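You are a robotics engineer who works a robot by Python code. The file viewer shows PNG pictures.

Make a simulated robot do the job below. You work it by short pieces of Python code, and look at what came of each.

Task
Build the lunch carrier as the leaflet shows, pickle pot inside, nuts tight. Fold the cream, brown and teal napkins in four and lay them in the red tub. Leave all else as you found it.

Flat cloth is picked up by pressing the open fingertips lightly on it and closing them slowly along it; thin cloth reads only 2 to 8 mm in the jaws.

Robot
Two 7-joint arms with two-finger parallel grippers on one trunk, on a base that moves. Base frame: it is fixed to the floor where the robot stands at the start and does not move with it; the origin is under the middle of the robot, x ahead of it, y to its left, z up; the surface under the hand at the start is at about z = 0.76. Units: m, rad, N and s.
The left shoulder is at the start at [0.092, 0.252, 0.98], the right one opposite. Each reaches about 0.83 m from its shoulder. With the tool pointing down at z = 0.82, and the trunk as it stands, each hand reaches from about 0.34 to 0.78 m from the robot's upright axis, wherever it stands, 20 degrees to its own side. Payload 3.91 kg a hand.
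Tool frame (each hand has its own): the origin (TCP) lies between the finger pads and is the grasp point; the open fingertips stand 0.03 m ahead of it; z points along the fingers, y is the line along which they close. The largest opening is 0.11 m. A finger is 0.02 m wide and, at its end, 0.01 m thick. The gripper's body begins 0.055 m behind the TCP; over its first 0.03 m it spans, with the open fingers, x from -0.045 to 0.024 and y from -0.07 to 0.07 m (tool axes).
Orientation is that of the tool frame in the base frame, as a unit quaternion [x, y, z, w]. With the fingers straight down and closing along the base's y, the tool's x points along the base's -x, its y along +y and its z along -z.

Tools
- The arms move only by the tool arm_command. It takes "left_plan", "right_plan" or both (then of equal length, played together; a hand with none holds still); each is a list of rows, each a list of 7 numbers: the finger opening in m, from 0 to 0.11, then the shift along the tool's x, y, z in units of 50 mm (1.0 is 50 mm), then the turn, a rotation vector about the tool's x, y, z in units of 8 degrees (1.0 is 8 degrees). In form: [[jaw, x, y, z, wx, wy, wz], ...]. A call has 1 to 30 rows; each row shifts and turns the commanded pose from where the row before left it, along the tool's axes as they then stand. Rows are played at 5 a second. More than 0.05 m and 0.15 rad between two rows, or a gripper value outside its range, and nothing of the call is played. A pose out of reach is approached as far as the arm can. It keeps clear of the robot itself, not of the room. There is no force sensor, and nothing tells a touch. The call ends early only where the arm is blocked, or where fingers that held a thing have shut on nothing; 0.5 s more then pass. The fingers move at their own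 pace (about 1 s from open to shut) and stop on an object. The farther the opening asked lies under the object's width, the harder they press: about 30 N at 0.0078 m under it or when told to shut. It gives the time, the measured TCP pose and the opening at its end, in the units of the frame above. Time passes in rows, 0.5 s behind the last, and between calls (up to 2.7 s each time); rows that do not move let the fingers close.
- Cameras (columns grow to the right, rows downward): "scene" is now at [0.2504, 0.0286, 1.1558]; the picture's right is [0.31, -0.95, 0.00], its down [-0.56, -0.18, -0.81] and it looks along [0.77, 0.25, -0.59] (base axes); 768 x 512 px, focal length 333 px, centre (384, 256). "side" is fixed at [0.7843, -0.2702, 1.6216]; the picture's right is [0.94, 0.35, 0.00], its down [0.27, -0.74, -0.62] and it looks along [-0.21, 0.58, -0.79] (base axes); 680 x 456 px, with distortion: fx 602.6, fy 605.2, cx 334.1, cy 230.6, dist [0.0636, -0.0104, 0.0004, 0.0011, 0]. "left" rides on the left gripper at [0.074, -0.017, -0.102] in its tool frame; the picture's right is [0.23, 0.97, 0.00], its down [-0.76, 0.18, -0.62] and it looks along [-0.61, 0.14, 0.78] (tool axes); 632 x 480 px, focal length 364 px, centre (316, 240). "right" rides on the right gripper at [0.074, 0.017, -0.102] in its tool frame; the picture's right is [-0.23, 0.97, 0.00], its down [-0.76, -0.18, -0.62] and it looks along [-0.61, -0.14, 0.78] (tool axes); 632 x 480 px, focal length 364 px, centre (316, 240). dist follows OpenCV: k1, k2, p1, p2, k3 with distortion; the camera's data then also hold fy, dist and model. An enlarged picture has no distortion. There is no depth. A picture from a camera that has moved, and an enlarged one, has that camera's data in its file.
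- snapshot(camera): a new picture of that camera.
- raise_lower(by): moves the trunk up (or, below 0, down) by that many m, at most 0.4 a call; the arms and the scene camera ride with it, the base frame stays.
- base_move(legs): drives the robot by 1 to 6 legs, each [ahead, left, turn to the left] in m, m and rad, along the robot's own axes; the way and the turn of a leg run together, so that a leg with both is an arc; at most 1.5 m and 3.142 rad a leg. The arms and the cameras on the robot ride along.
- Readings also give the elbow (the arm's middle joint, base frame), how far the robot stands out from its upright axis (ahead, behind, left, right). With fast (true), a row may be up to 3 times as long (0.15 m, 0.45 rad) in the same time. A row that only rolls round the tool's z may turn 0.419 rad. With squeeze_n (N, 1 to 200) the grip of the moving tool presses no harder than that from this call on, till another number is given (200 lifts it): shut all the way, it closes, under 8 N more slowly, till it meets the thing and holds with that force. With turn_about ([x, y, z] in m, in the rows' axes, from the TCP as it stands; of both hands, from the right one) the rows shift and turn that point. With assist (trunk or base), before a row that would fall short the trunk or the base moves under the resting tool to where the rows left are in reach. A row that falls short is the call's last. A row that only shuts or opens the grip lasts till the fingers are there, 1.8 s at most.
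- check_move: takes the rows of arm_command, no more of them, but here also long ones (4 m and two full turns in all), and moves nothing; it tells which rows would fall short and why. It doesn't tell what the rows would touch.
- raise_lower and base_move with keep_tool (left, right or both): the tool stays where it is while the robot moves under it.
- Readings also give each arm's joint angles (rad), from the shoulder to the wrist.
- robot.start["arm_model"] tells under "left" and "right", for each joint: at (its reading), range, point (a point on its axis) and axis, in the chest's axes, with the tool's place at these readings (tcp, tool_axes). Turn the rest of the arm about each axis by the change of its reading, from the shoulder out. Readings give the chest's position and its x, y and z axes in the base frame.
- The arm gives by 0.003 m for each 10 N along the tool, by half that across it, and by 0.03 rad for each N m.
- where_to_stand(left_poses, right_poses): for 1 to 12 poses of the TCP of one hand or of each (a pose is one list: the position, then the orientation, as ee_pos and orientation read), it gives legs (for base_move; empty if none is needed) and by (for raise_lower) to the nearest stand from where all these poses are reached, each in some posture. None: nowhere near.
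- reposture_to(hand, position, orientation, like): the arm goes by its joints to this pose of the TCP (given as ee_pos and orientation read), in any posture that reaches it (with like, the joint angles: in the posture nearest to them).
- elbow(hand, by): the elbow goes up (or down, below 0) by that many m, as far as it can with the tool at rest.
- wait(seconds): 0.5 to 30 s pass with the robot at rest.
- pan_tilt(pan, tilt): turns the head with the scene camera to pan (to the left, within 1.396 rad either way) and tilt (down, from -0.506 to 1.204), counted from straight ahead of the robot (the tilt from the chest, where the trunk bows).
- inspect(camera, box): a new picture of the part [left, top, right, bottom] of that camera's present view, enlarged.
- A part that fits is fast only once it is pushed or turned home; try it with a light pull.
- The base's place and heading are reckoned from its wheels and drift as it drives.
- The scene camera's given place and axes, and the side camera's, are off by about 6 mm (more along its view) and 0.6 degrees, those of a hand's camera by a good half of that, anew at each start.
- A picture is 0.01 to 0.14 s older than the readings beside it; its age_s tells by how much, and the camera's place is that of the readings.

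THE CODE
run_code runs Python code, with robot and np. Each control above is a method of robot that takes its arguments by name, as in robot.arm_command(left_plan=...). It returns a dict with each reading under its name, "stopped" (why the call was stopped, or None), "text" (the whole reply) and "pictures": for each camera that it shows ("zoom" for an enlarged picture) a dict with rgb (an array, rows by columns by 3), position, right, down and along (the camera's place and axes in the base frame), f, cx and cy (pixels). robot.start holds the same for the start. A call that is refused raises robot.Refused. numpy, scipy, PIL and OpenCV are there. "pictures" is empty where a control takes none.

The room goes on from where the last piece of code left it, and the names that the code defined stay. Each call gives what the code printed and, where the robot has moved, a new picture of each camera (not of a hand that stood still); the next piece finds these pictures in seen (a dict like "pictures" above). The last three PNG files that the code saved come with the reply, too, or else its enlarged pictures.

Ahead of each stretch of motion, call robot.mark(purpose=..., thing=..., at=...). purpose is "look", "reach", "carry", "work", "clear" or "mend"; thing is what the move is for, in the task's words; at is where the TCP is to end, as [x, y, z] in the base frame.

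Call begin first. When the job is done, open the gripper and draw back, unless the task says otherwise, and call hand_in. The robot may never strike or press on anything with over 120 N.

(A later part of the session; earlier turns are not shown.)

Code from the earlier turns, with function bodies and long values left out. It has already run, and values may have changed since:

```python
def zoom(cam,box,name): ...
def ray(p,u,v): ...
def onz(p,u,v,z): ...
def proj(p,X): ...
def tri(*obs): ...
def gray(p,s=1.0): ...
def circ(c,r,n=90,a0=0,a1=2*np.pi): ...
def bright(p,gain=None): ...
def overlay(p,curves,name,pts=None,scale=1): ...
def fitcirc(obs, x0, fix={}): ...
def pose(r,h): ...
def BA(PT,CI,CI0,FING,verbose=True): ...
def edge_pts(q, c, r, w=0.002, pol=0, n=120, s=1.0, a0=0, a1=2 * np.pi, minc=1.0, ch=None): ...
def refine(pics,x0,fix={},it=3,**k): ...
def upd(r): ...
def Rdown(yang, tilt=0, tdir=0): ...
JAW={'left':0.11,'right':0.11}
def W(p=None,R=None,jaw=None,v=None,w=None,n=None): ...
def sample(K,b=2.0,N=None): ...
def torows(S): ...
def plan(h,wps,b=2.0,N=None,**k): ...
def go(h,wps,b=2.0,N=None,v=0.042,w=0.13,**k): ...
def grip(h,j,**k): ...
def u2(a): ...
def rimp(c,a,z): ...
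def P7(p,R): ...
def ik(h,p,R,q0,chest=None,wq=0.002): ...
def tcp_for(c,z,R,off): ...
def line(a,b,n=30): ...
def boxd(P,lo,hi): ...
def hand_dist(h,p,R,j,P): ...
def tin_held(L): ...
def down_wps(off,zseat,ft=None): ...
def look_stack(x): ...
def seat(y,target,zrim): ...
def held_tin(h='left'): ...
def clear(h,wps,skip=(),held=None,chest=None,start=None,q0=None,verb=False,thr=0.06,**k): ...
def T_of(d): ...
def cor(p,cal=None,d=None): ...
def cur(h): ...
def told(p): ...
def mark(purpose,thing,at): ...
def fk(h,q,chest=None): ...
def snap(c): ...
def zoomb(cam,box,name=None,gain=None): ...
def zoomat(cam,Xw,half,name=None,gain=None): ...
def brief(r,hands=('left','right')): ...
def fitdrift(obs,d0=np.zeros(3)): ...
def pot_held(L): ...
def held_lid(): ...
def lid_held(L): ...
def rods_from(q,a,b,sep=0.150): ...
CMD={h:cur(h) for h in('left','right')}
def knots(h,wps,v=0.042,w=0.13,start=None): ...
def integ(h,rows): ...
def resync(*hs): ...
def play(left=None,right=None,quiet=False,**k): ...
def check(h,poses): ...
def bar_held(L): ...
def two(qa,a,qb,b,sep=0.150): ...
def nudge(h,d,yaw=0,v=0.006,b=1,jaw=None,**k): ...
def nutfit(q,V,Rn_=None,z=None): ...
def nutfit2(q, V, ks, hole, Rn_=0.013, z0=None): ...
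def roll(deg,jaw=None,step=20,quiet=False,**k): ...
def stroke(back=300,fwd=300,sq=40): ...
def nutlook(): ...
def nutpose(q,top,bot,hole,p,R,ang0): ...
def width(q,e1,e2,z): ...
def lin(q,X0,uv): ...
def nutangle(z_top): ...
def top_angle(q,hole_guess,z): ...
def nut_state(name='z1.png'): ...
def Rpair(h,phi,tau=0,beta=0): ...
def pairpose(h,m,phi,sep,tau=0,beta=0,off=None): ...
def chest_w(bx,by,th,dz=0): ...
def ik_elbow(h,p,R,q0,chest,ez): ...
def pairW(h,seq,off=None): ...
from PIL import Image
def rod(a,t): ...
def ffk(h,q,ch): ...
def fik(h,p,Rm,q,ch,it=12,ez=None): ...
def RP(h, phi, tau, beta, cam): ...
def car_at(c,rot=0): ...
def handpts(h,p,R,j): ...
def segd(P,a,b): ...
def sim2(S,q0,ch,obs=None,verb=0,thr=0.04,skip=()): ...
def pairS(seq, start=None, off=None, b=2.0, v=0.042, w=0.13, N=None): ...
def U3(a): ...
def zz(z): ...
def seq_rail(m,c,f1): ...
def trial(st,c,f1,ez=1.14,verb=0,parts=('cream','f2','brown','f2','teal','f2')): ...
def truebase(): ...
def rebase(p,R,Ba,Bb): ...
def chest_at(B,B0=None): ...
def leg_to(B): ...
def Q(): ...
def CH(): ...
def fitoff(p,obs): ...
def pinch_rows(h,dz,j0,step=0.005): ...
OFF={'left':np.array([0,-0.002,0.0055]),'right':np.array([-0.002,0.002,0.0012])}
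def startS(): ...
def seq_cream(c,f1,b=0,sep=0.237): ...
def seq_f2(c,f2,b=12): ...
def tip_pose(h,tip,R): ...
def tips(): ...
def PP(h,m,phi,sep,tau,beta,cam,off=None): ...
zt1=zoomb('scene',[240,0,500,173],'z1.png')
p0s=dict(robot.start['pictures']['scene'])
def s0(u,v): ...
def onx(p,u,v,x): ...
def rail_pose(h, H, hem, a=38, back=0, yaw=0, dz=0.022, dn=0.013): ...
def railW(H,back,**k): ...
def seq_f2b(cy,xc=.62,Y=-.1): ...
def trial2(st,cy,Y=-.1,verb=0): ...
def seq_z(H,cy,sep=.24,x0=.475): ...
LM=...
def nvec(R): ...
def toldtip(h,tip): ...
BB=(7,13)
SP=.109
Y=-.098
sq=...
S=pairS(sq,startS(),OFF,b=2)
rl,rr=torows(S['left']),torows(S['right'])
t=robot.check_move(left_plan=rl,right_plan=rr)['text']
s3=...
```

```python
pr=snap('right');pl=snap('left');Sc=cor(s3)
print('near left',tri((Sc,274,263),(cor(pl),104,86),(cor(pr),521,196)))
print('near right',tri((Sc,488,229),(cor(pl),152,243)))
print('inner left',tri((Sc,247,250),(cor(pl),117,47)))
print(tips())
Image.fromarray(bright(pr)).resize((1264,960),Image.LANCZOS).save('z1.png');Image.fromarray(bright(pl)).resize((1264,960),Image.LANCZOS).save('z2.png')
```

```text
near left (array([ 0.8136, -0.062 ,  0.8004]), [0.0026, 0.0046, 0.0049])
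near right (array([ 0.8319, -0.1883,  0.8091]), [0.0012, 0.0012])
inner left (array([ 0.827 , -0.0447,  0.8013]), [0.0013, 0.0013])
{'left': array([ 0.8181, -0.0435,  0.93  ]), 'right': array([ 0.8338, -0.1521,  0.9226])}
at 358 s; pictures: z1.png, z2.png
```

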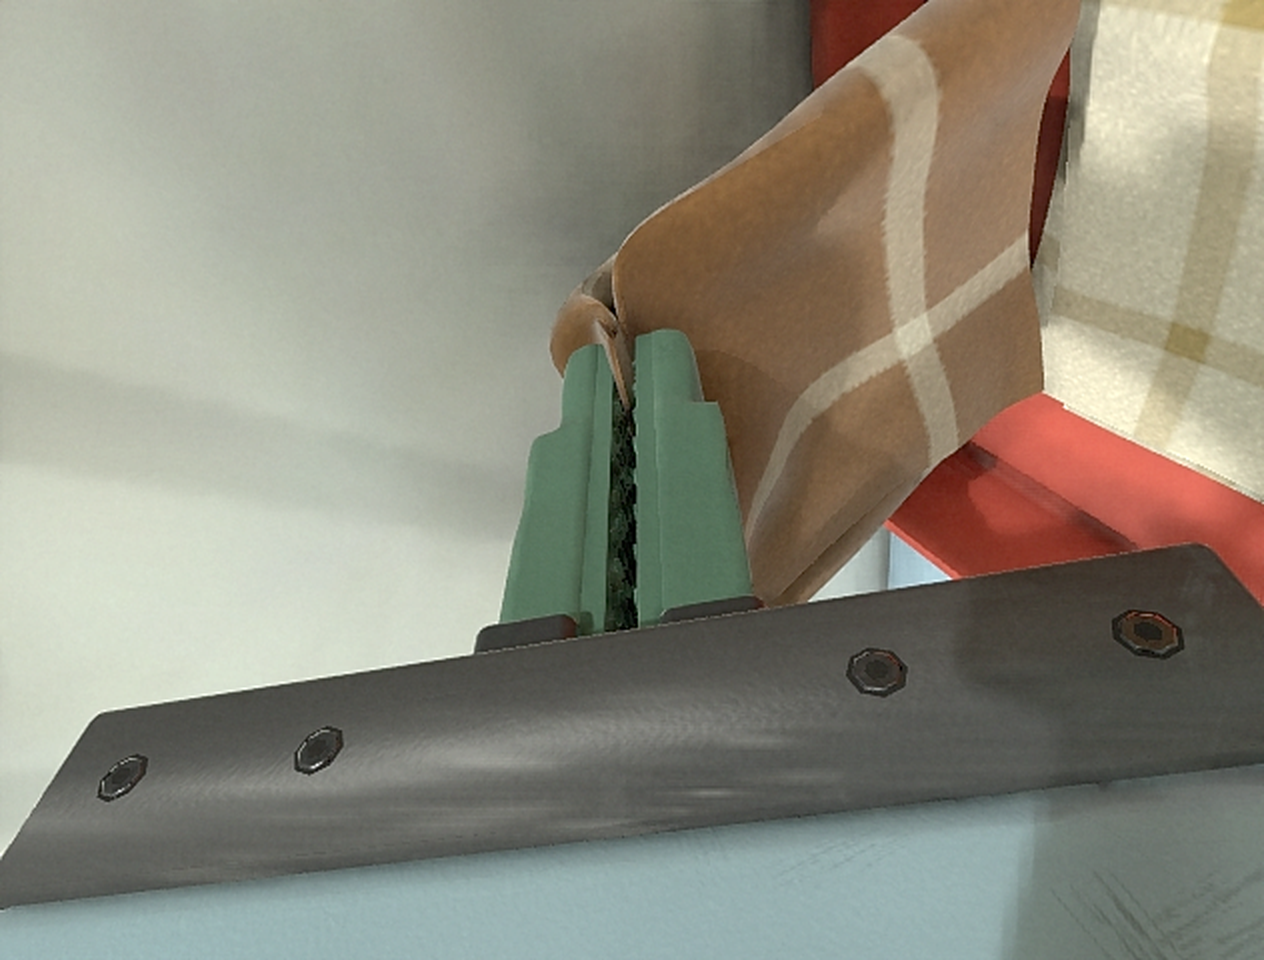

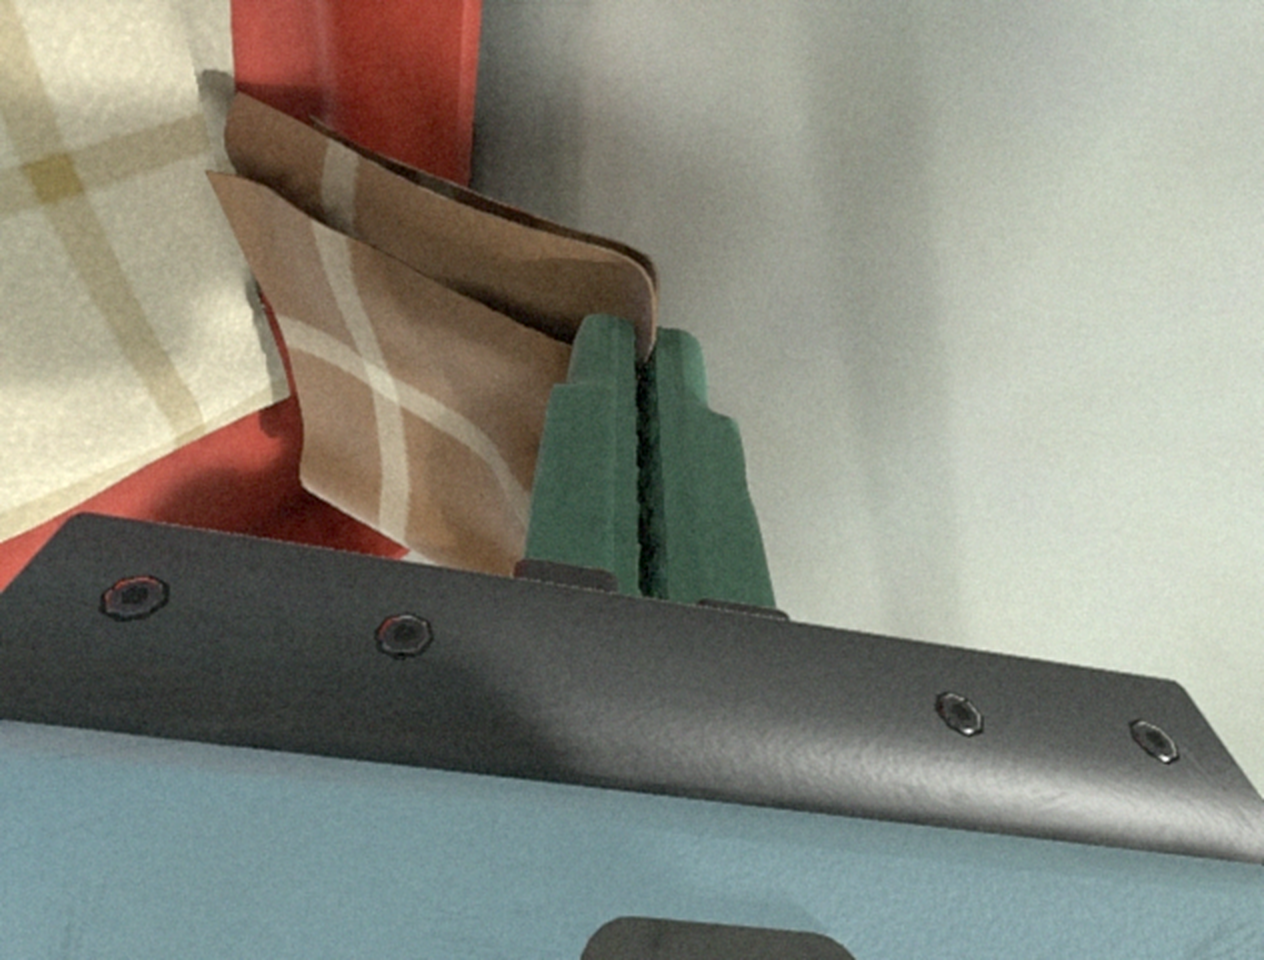

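```python
Y=-.085
sq=[([.85,Y,.915],92,SP,58,BB,dict(v=.016)),([.848,Y,.895],92,SP,58,BB,dict(v=.011)),([.815,Y,.885],92,SP,54,BB,dict(v=.014)),([.77,Y,.85],92,SP,42,BB,dict(v=.018)),([.733,Y,.818],92,SP,31,BB,dict(v=.014))]
S=pairS(sq,startS(),OFF,b=1.5);q=sim2(S,Q(),CH(),thr=0.05)
rl,rr=torows(S['left']),torows(S['right'])
t=robot.check_move(left_plan=rl,right_plan=rr)['text'];print(t)
if 'every row' in t:
    mark('carry','brown napkin',S['left'][-1][0])
    r=play(left=rl,right=rr)
    s3=zoomb('scene',[320,160,520,293],'z3.png')
```

```text
14 rows {'l:hang': (0.036, 0, 'body'), 'l:tub': (0.039, 11, 'body'), 'r:hang': (0.043, 0, 'body'), 'r:tub': (0.019, 12, 'body'), 'r:wallB': (0.044, 4, 'f'), 'hh': (0.043, 0, '')}
every row is in reach
t=361.5 stopped=None
 left p=[ 0.7156 -0.0293  0.8483] yang=1.8 z=[ 0.517 -0.104 -0.85 ] w=0.0024
   q=[1.95, 0.01, -1.857, 1.075, 1.133, -0.934, -0.333] elbow=[0.4319, 0.225, 1.098]
 right p=[ 0.7257 -0.1452  0.8319] yang=-177.9 z=[ 0.491  0.242 -0.837] w=0.0025
   q=[1.937, 0.552, -1.861, 1.412, 1.147, -0.731, -0.504] elbow=[0.4361, -0.4049, 1.0968]
   meas-cmd mm [-0.   0.1 -0.7] rot [ 0.001 -0.002 -0.002]
   meas-cmd mm [ 0.4 -0.7 -0.4] rot [-0.001  0.002  0.001]
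at 362 s; pictures: scene, right, left, side, z3.png
```

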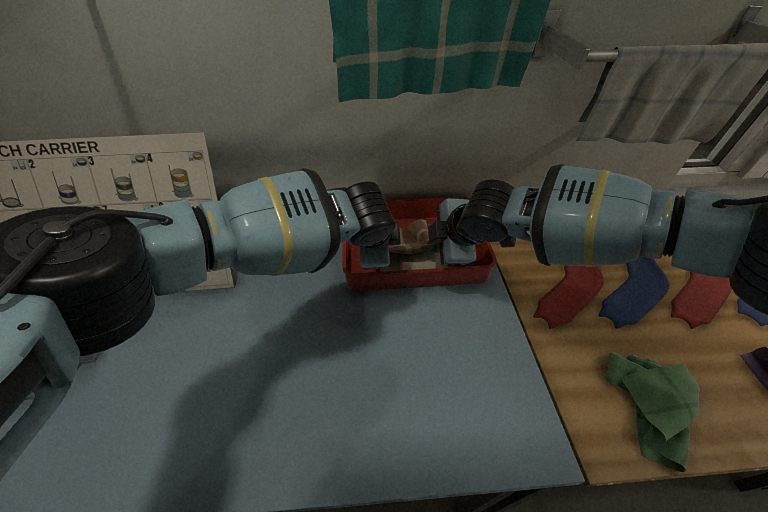

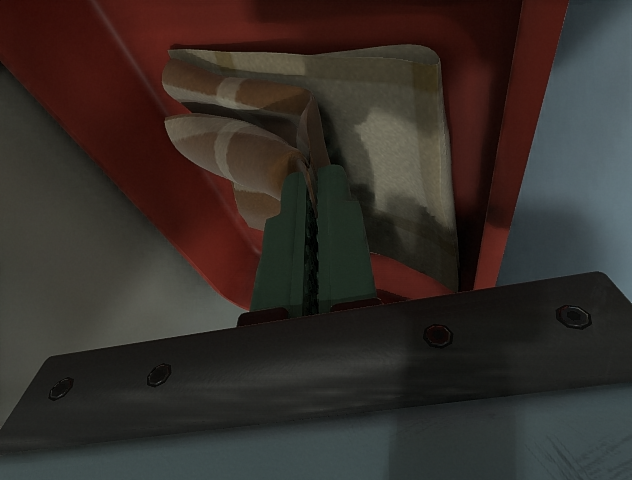

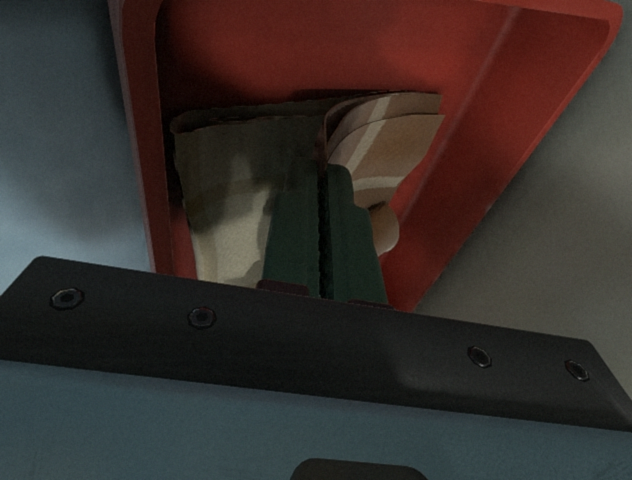

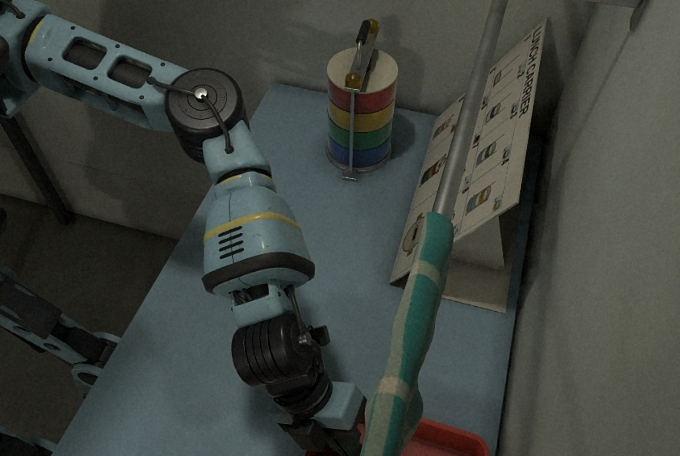

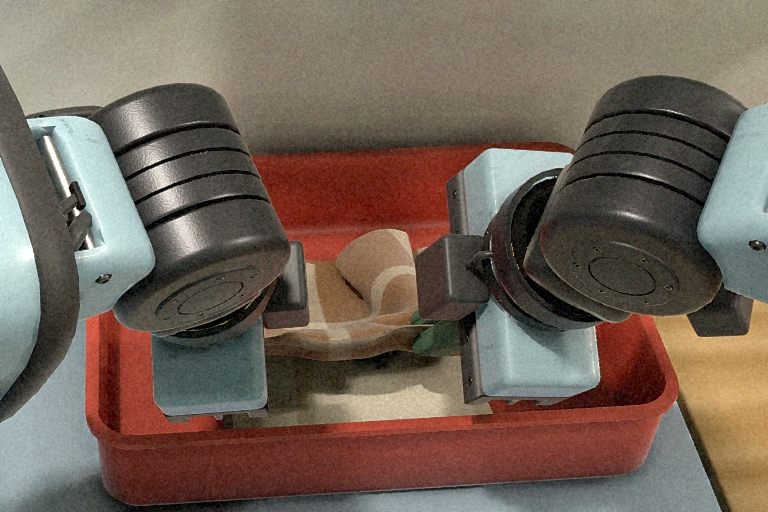

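```python
sq=[([.729,Y,.817],92,SP,31,BB,dict(jaw=.024,n=2)),([.71,Y,.848],92,SP,31,BB,dict(v=.018)),([.685,Y,.90],92,.14,36,(6,12),dict(v=.03)),([.65,Y-.015,.95],92,.22,50,(6,8),dict(v=.035,jaw=.035))]
S=pairS(sq,startS(),OFF,b=1.5);q=sim2(S,Q(),CH(),thr=0.05)
mark('clear','brown napkin',S['left'][-1][0])
r=play(left=torows(S['left']),right=torows(S['right']))
s3=zoomb('scene',[320,180,520,313],'z3.png');a=zoomb('left',[130,20,330,250],'z1.png');b=zoomb('right',[290,10,490,220],'z2.png')
```

```text
10 rows {'l:tub': (0.025, 4, 'f'), 'r:tub': (0.02, 4, 'f'), 'hh': (0.044, 4, '')}
t=364.2 stopped=None
 left p=[0.6233 0.0102 0.9738] yang=2.2 z=[ 0.767 -0.08  -0.637] w=0.0358
   q=[2.201, 0.293, -1.871, 1.873, 0.721, -1.246, 0.199] elbow=[0.42, 0.3181, 1.1789]
 right p=[ 0.6399 -0.2141  0.9619] yang=-178.0 z=[ 0.754  0.171 -0.634] w=0.0355
   q=[2.103, 0.965, -1.82, 2.112, 0.628, -1.004, -0.119] elbow=[0.3609, -0.5169, 1.142]
   meas-cmd mm [ 0.1 -0.  -0.9] rot [-0.003 -0.003  0.   ]
   meas-cmd mm [-0.  -1.6  0.6] rot [ 0.004 -0.002  0.005]
at 364 s; pictures: scene, right, left, side, z3.png, z1.png, z2.png
```

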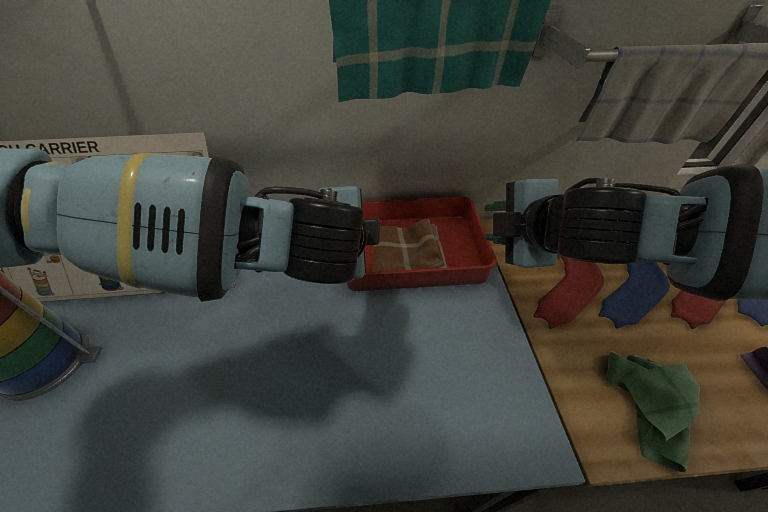

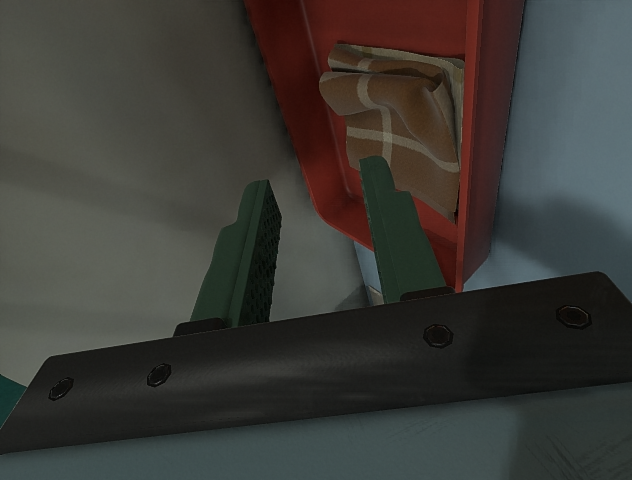

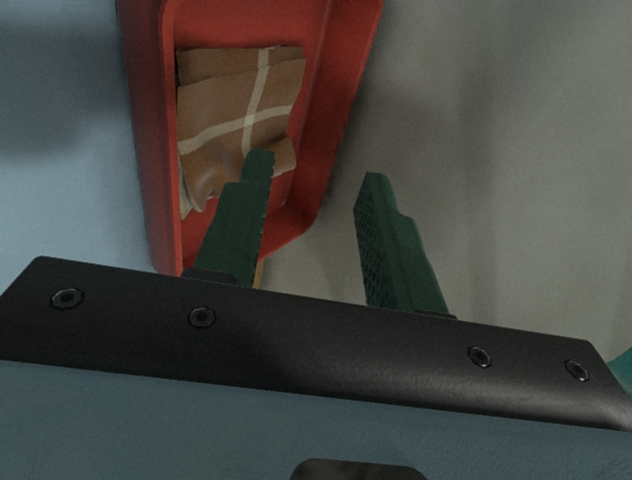

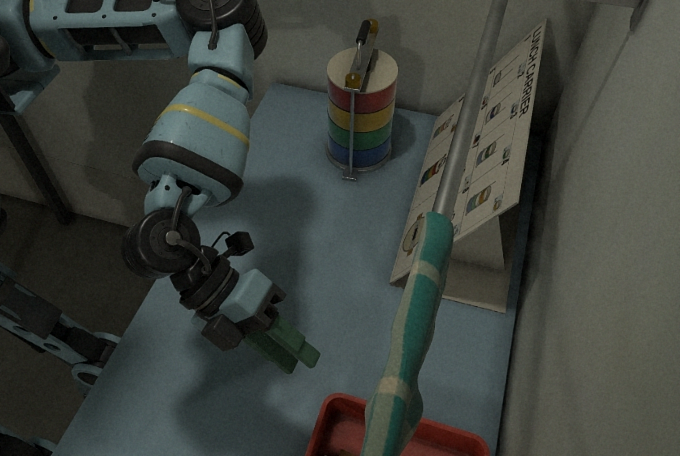

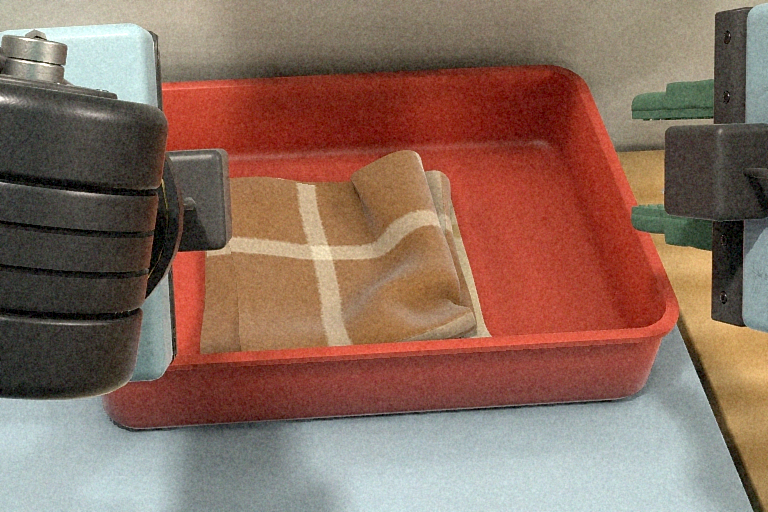

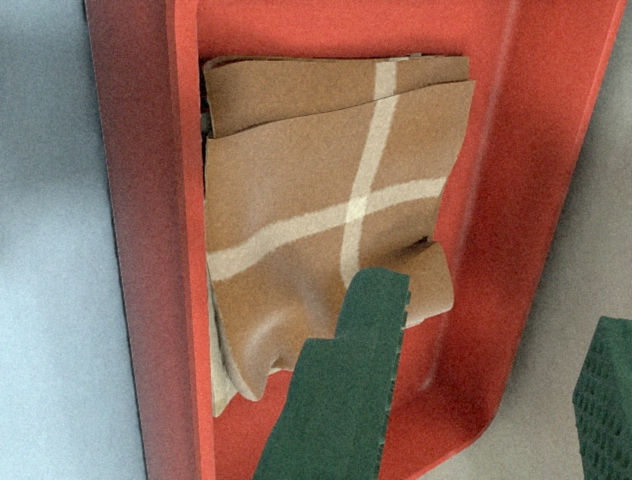

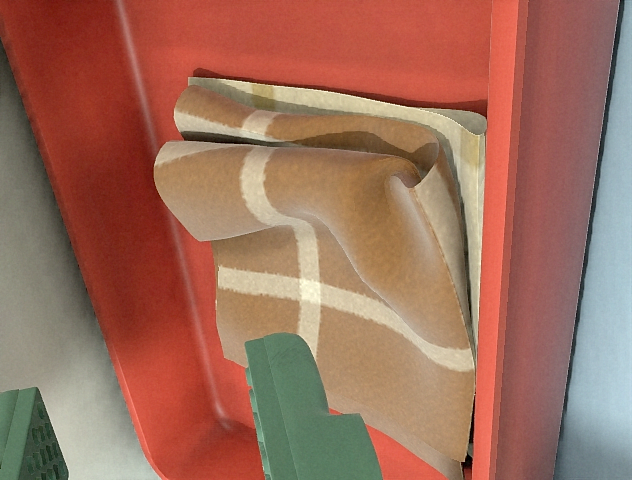

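```python
Sc,A,Bc=cor(s3),cor(a),cor(b)
print('stripe cross',tri((Sc,318,251),(A,357,208),(Bc,310,291)))
print('stripe at roll outer',tri((Sc,436,219),(Bc,258,147)))
print('stripe at roll foot',tri((Sc,378,248),(Bc,298,222),(A,348,278)))
print('roll far foot',tri((Sc,351,177),(Bc,202,240),(A,430,240)))
print('roll far top',tri((Sc,412,151),(Bc,160,150)))
print('near corner',tri((Sc,470,308),(Bc,411,187)))
print('lower crease stripe',tri((Sc,444,222),(Bc,259,118)))
print('corners',[np.round(onz(A,*uv,.772),4) for uv in((469,57),(475,80),(207,60),(207,138))])
```

```text
stripe cross (array([ 0.7869, -0.0856,  0.7698]), [0.0023, 0.0029, 0.0049])
stripe at roll outer (array([ 0.7968, -0.1552,  0.7812]), [0.0041, 0.0041])
stripe at roll foot (array([ 0.7851, -0.1217,  0.7735]), [0.0023, 0.0034, 0.0021])
roll far foot (array([ 0.8331, -0.1069,  0.7849]), [0.0033, 0.0029, 0.0005])
roll far top (array([ 0.8502, -0.1463,  0.7878]), [0.0048, 0.0048])
near corner (array([ 0.7183, -0.1626,  0.7908]), [0.0025, 0.0025])
lower crease stripe (array([ 0.8028, -0.1617,  0.773 ]), [0.004, 0.004])
corners [array([ 0.8486, -0.0192,  0.772 ]), array([ 0.857 , -0.0304,  0.772 ]), array([ 0.7066, -0.0141,  0.772 ]), array([ 0.7065, -0.0419,  0.772 ])]
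at 364 s; pictures: none, as the robot has not moved
```

```python
DEP={'left':0.0,'right':0.0}
def Wt(h,tip,tau,beta=0,phi=92,**k):
    R=RP(h,phi,tau,beta,'o');return W(tip_pose(h,tip,R),R,**k)
wp=[Wt('right',[.76,-.15,.885],42,8,jaw=.0),Wt('right',[.822,-.133,.815],35,8,v=.025),Wt('right',[.822,-.142,.776],35,8,v=.012),W(n=1),Wt('right',[.815,-.14,.812],31,8,v=.018),
    Wt('right',[.763,-.138,.812],15,8,v=.02),Wt('right',[.763,-.147,.7745],15,8,v=.012),W(n=1),Wt('right',[.755,-.15,.82],18,8,v=.02),Wt('right',[.70,-.19,.90],40,8,v=.035)]
SR=sample(knots('right',wp),1.5);q=sim2({'left':[(*CMD['left'],JAW['left'])]*len(SR),'right':SR},Q(),CH(),thr=0.04)
rr=torows(SR);print(len(rr));t=robot.check_move(right_plan=rr[:30])['text'];print(t)
```

```text
27 rows {'r:hang': (0.038, 16, 'arm'), 'r:tub': (0.01, 20, 'body')}
27
every row is in reach
at 364 s; pictures: scene, side
```

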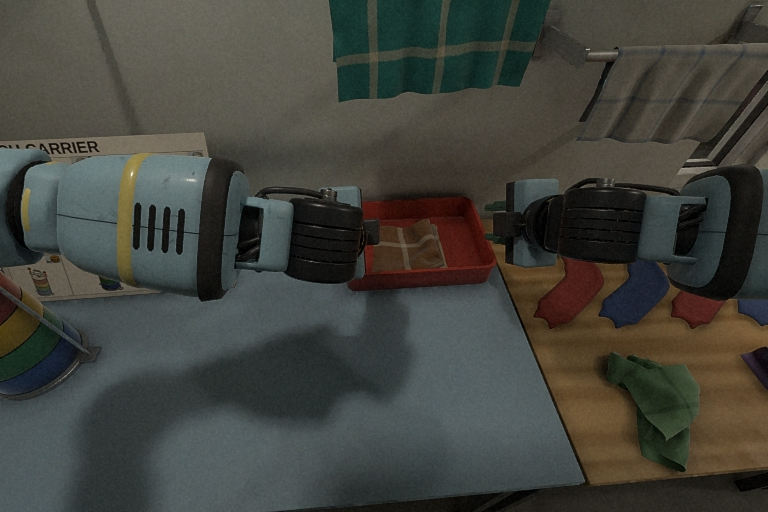

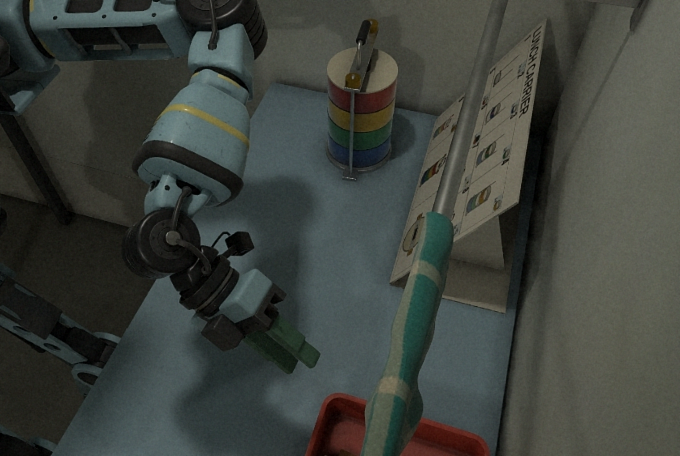

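```python
wp=[Wt('right',[.76,-.15,.885],42,8,jaw=.0),Wt('right',[.822,-.133,.815],35,8,v=.025),Wt('right',[.822,-.142,.775],35,8,v=.012),W(n=1.5),Wt('right',[.815,-.14,.812],31,8,v=.018),Wt('right',[.768,-.138,.82],13,8,v=.02)]
mark('work','brown napkin',wp[2]['p'])
r=go('right',wp,b=1.5)
s3=zoomb('scene',[320,180,520,313],'z3.png');a=zoomb('left',[130,20,330,250],'z1.png')
```

```text
t=368.2 stopped=None
 right p=[ 0.7591 -0.1411  0.8501] yang=-178.1 z=[ 0.224  0.148 -0.963] w=0.0000
   q=[1.93, 0.312, -1.726, 0.904, 1.585, -1.087, -0.958] elbow=[0.4592, -0.328, 1.0971]
   meas-cmd mm [-0.3 -0.7 -0. ] rot [ 0.002 -0.006 -0.001]
at 368 s; pictures: scene, right, side, z3.png, z1.png
```

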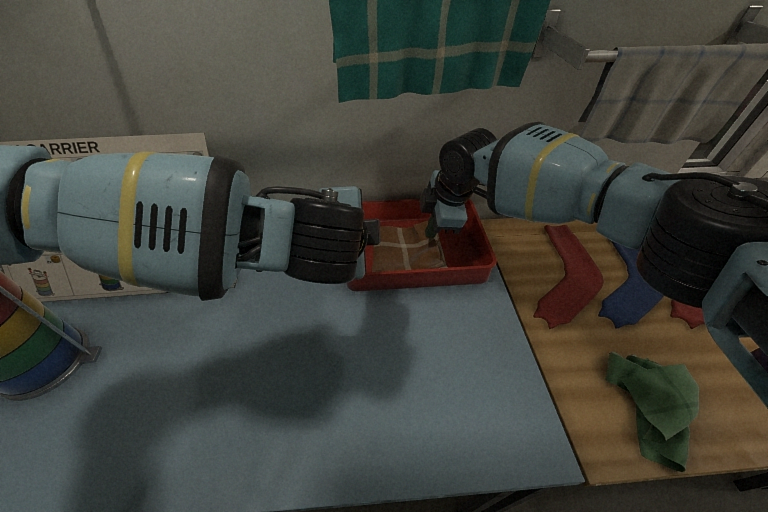

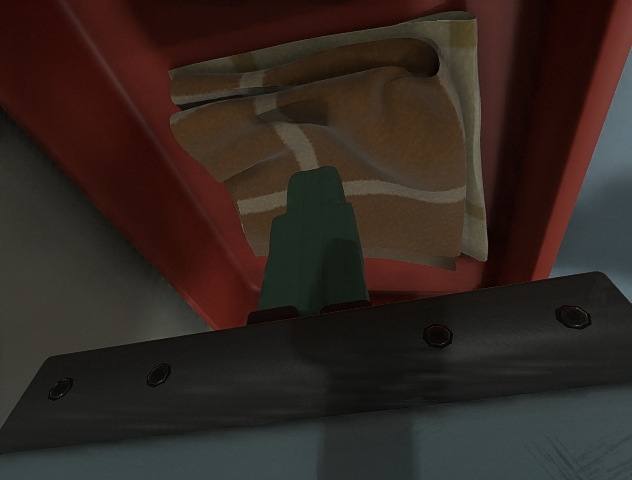

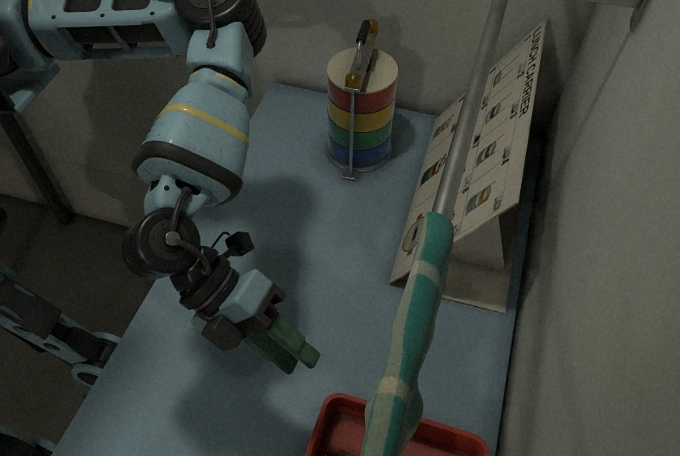

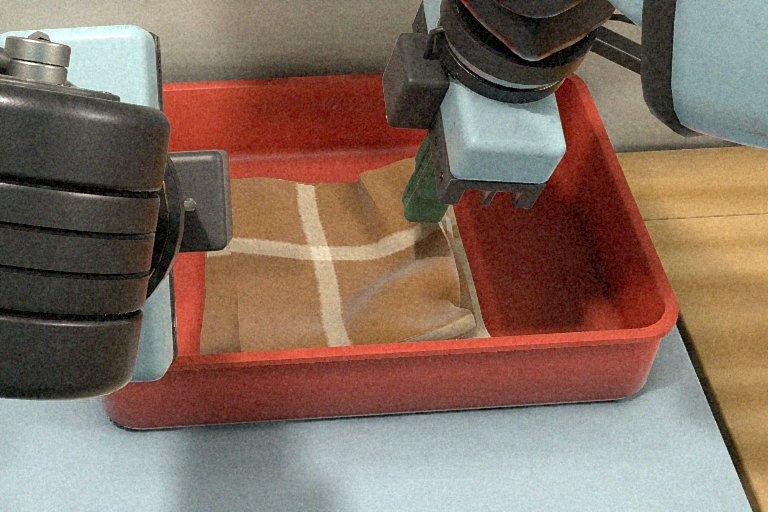

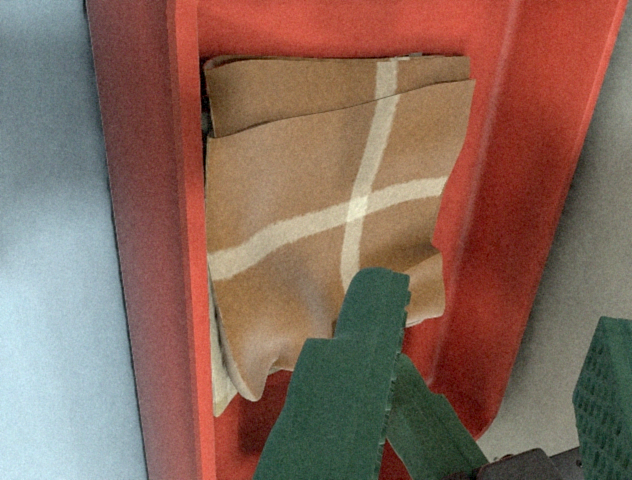

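```python
zt2=zoomb('scene',[310,0,570,173],'z1.png')
for k,v in (('L',LM['tealL']),('R',np.array([0.765,-0.2447,1.1199]))): print(k,np.round(proj(cor(zt2),v)[0]))
Image.fromarray(bright(p0s)[0:110,480:700]).resize((880,440),Image.LANCZOS).save('z2.png')
zt3=zoomb('side',[330,300,450,456],'z3.png')
```

```text
L [ 85. 304.]
R [622. 257.]
at 368 s; pictures: z1.png, z2.png, z3.png
```

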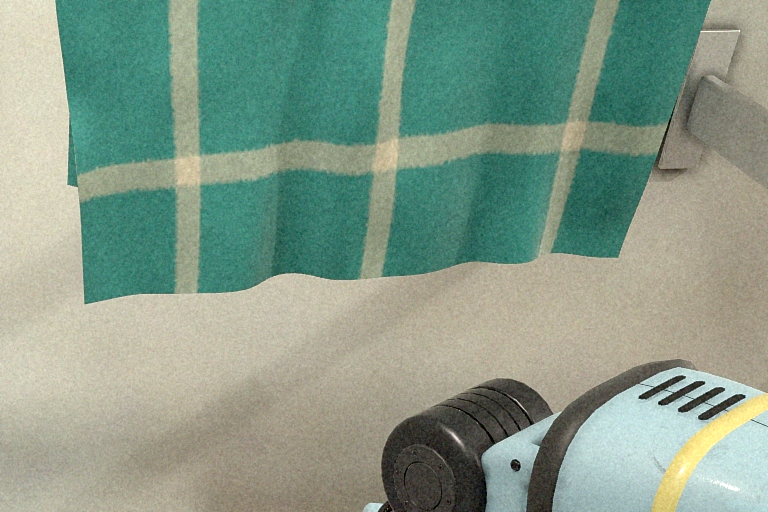

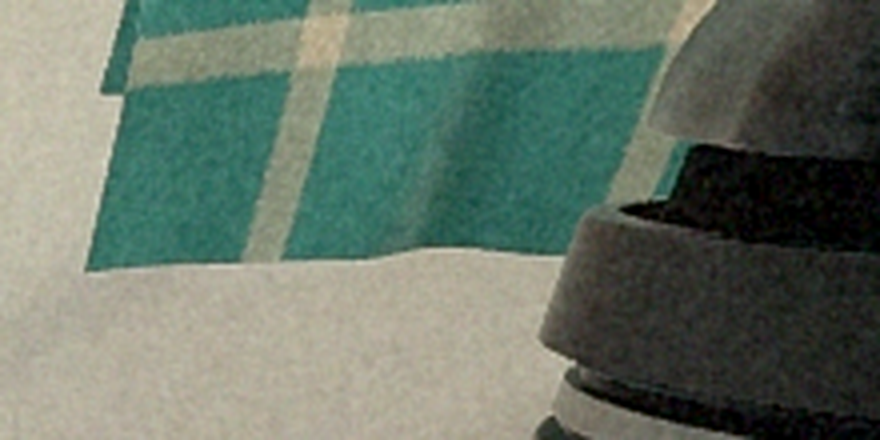

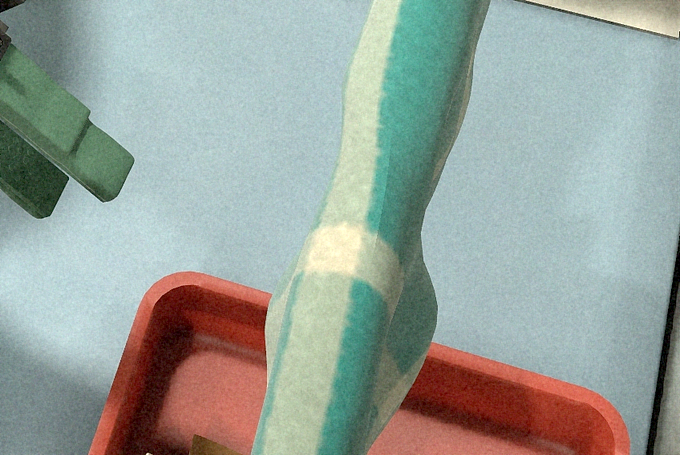

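```python
A1,A2=cor(zt1),cor(zt2)
for nm,u1,u2_ in(('L',(121,311),(85,304)),('s1',(221,299),(186,293)),('s2',(406,283),(371,278)),('s3',(581,257),(545,253)),('R',(655,260),(619,258))): print(nm,tri((A1,*u1),(A2,*u2_)))
print('back L',tri((A2,68,184),(cor(p0s),480+102/4,92/4)))
HT={'left':np.array([0.7565,0.003,1.107]),'right':np.array([0.761,-0.221,1.1205])}
```

```text
L (array([0.7523, 0.0244, 1.1066]), [0.0002, 0.0002])
s1 (array([ 0.7515, -0.026 ,  1.1115]), [0.0002, 0.0002])
s2 (array([ 0.7567, -0.118 ,  1.115 ]), [0.0001, 0.0001])
s3 (array([ 0.7736, -0.2084,  1.1191]), [0.0, 0.0])
R (array([ 0.7736, -0.2471,  1.1164]), [0.0002, 0.0002])
back L (array([0.7817, 0.0294, 1.1514]), [0.0004, 0.0004])
at 368 s; pictures: none, as the robot has not moved
```

```python
HT={'left':np.array([0.7545,0.003,1.108]),'right':np.array([0.776,-0.225,1.117])}
wp=[Wt('right',[.757,-.139,.805],9,8,v=.014),Wt('right',[.755,-.147,.7735],9,8,v=.012),W(n=1.5),Wt('right',[.752,-.148,.815],12,8,v=.02),Wt('right',[.72,-.18,.885],32,8,v=.035)]
SR=sample(knots('right',wp),1.5);q=sim2({'left':[(*CMD['left'],JAW['left'])]*len(SR),'right':SR},Q(),CH(),thr=0.04)
sq=[([.675,-.112,.985],90,.226,88,2,dict(jaw=.045)),railW(HT,.05,jaw=.05)]
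S=pairS(sq,{'left':(*CMD['left'],JAW['left']),'right':SR[-1]},OFF,b=2.5);q=sim2(S,q,CH(),thr=0.05,verb=4)
mark('work','brown napkin',wp[1]['p'])
r=play(right=torows(SR))
if not r['stopped']:
    rl,rr=torows(S['left']),torows(S['right'])
    t=robot.check_move(left_plan=rl,right_plan=rr)['text'];print(t)
    if 'every row' in t:
        mark('reach','teal napkin',S['left'][-1][0])
        r=play(left=rl,right=rr)
        a=zoomb('left',[220,60,420,212],'z1.png');b=zoomb('right',[250,70,450,222],'z2.png');ps=zoomb('scene',[310,20,600,290],'z3.png')
```

```text
12 rows {'r:hang': (0.018, 0, 'arm'), 'r:tub': (0.017, 6, 'body')}
0 l [0.62 0.01 0.97] q[ 2.2  0.3 -1.9  1.9  0.7 -1.2  0.2] el[0.42 0.32 1.18] r [ 0.7  -0.18  0.91] q[ 2.1  0.7 -1.8  1.6  1.1 -0.9 -0.4] el[ 0.42 -0.45  1.14]
4 l [0.63 0.01 0.98] q[ 2.2  0.2 -2.   1.9  0.4 -1.4  0.4] el[0.43 0.3  1.17] r [ 0.68 -0.2   0.94] q[ 2.1  0.8 -1.8  2.   0.5 -1.  -0. ] el[ 0.39 -0.49  1.13]
8 l [0.64 0.   0.99] q[ 2.1  0.2 -2.1  1.8  0.  -1.5  0.5] el[0.43 0.28 1.15] r [ 0.65 -0.22  0.98] q[ 1.9  0.9 -1.9  2.2 -0.3 -1.3  0.3] el[ 0.37 -0.51  1.1 ]
12 l [0.68 0.   1.05] q[ 2.1  0.1 -2.2  1.6 -0.3 -1.7  0.6] el[0.44 0.25 1.15] r [ 0.69 -0.22  1.05] q[ 1.9  0.8 -1.8  1.9 -0.8 -1.4  0.4] el[ 0.39 -0.49  1.09]
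15 l [0.7  0.   1.09] q[ 2.1  0.  -2.2  1.4 -0.5 -1.7  0.7] el[0.44 0.23 1.14] r [ 0.72 -0.22  1.09] q[ 1.9  0.7 -1.8  1.7 -1.  -1.4  0.6] el[ 0.4  -0.46  1.09]
15 rows {'l:hang': (0.019, 15, 'f'), 'r:hang': (0.009, 15, 'f')}
t=371.2 stopped=None
 right p=[ 0.7027 -0.1835  0.9112] yang=-178.0 z=[ 0.519  0.159 -0.84 ] w=0.0000
   q=[2.094, 0.698, -1.845, 1.648, 1.138, -0.923, -0.442] elbow=[0.4171, -0.448, 1.1429]
   meas-cmd mm [ 0.3 -0.8 -0.2] rot [0.001 0.    0.001]
every row is in reach
t=374.7 stopped=None
 left p=[0.7011 0.0001 1.0875] yang=177.2 z=[0.789 0.024 0.614] w=0.0508
   q=[2.044, 0.049, -2.105, 1.384, -0.597, -1.676, 0.635] elbow=[0.434, 0.2411, 1.121]
 right p=[ 0.7206 -0.225   1.0932] yang=-2.7 z=[0.787 0.028 0.616] w=0.0507
   q=[1.881, 0.754, -1.833, 1.7, -0.995, -1.393, 0.572] elbow=[0.4019, -0.4639, 1.0859]
   meas-cmd mm [ 0.3  0.1 -0.6] rot [ 0.001  0.001 -0.   ]
   meas-cmd mm [ 0.3 -1.   0.4] rot [-0.001 -0.001  0.004]
at 375 s; pictures: scene, right, left, side, z1.png, z2.png, z3.png
```

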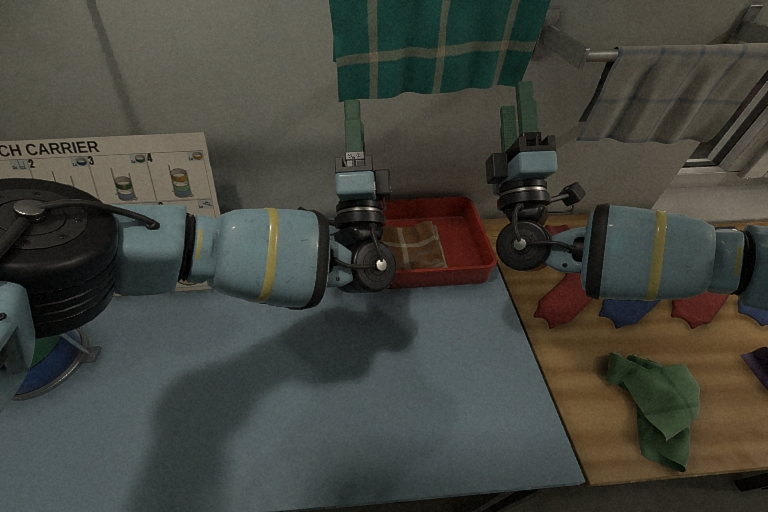

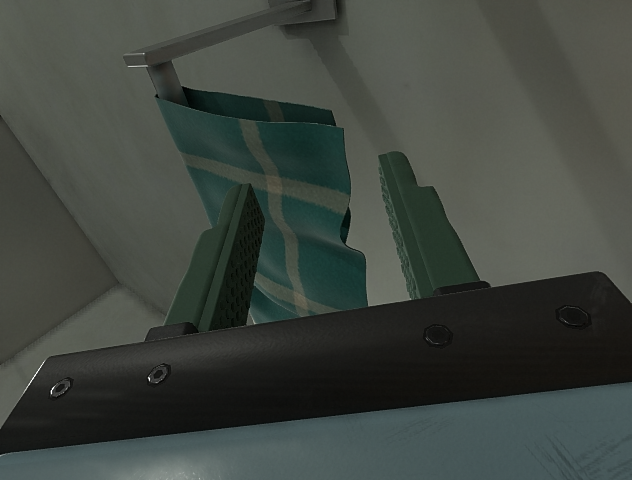

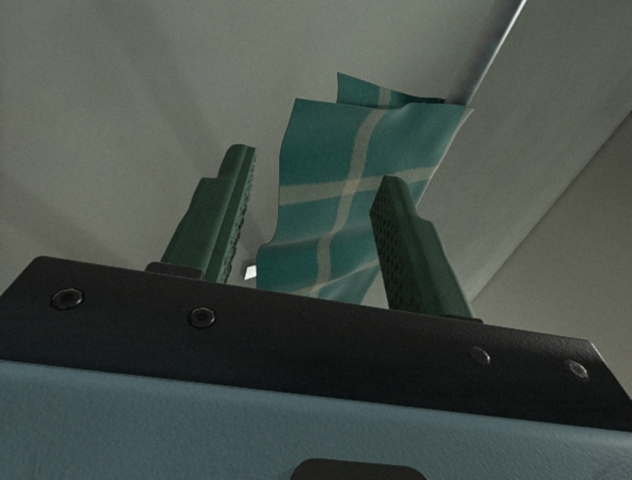

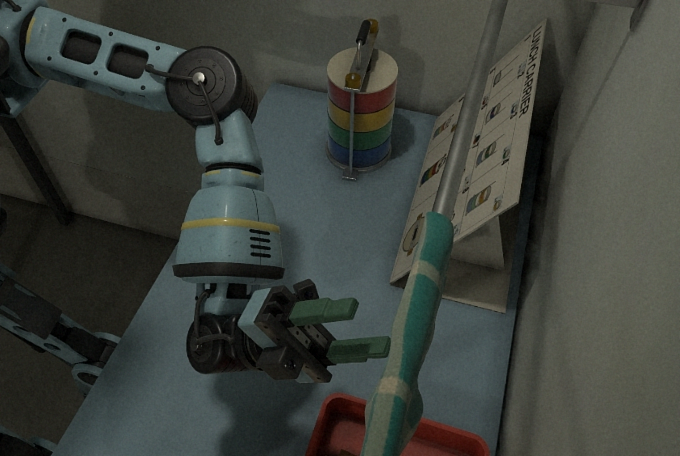

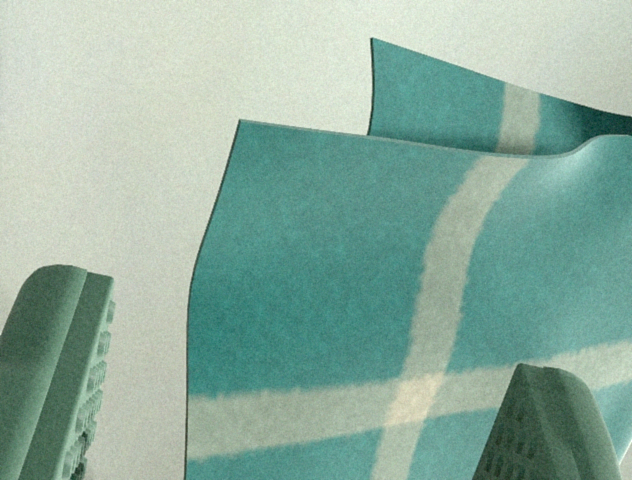

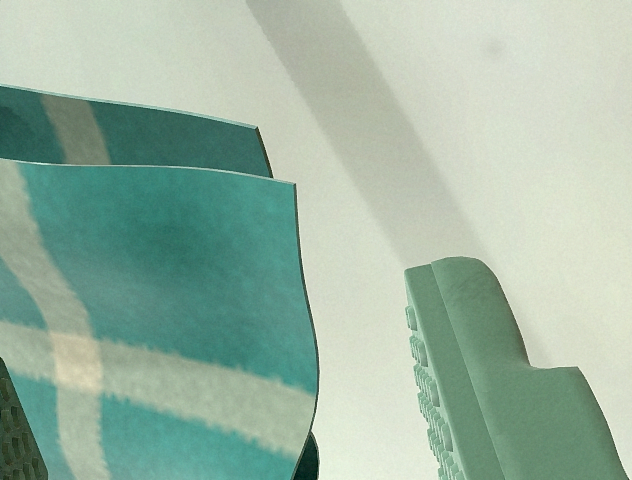

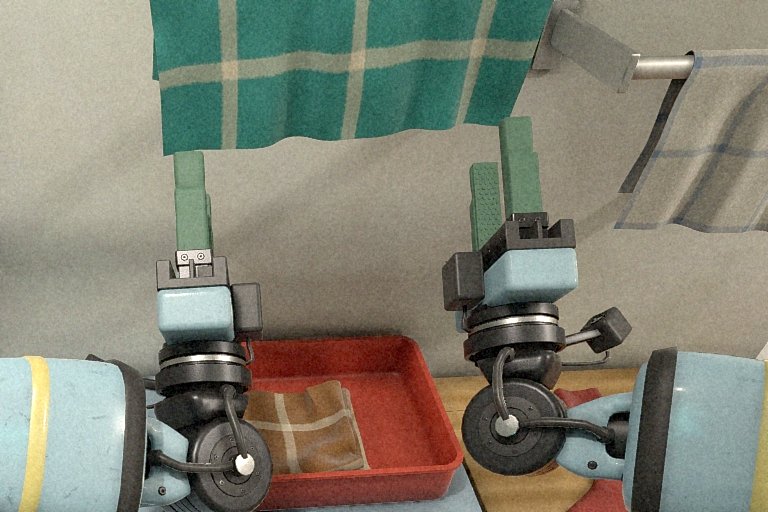

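```python
pl=snap('left');pr=snap('right');psc=snap('scene')
def draw(p,pts,name,scale=1.5):
    im=Image.fromarray(bright(p)).resize((int(p['rgb'].shape[1]*scale),int(p['rgb'].shape[0]*scale)))
    from PIL import ImageDraw
    d=ImageDraw.Draw(im)
    for X,c in pts:
        u,v=proj(p,X)[0]*scale
        d.ellipse([u-3,v-3,u+3,v+3],outline=c,width=2)
    im.save(name)
draw(pl,[((0.755,0.0246,1.106),'red'),((0.782,0.029,1.151),'blue'),((0.7515,-0.026,1.1115),'yellow')],'l.png')
draw(pr,[((0.776,-0.248,1.116),'red'),((0.7736,-0.208,1.119),'yellow')],'r.png')
draw(psc,[((0.755,0.0246,1.106),'red'),((0.776,-0.248,1.116),'red')],'s.png')
```

```text
at 375 s; pictures: l.png, r.png, s.png
```

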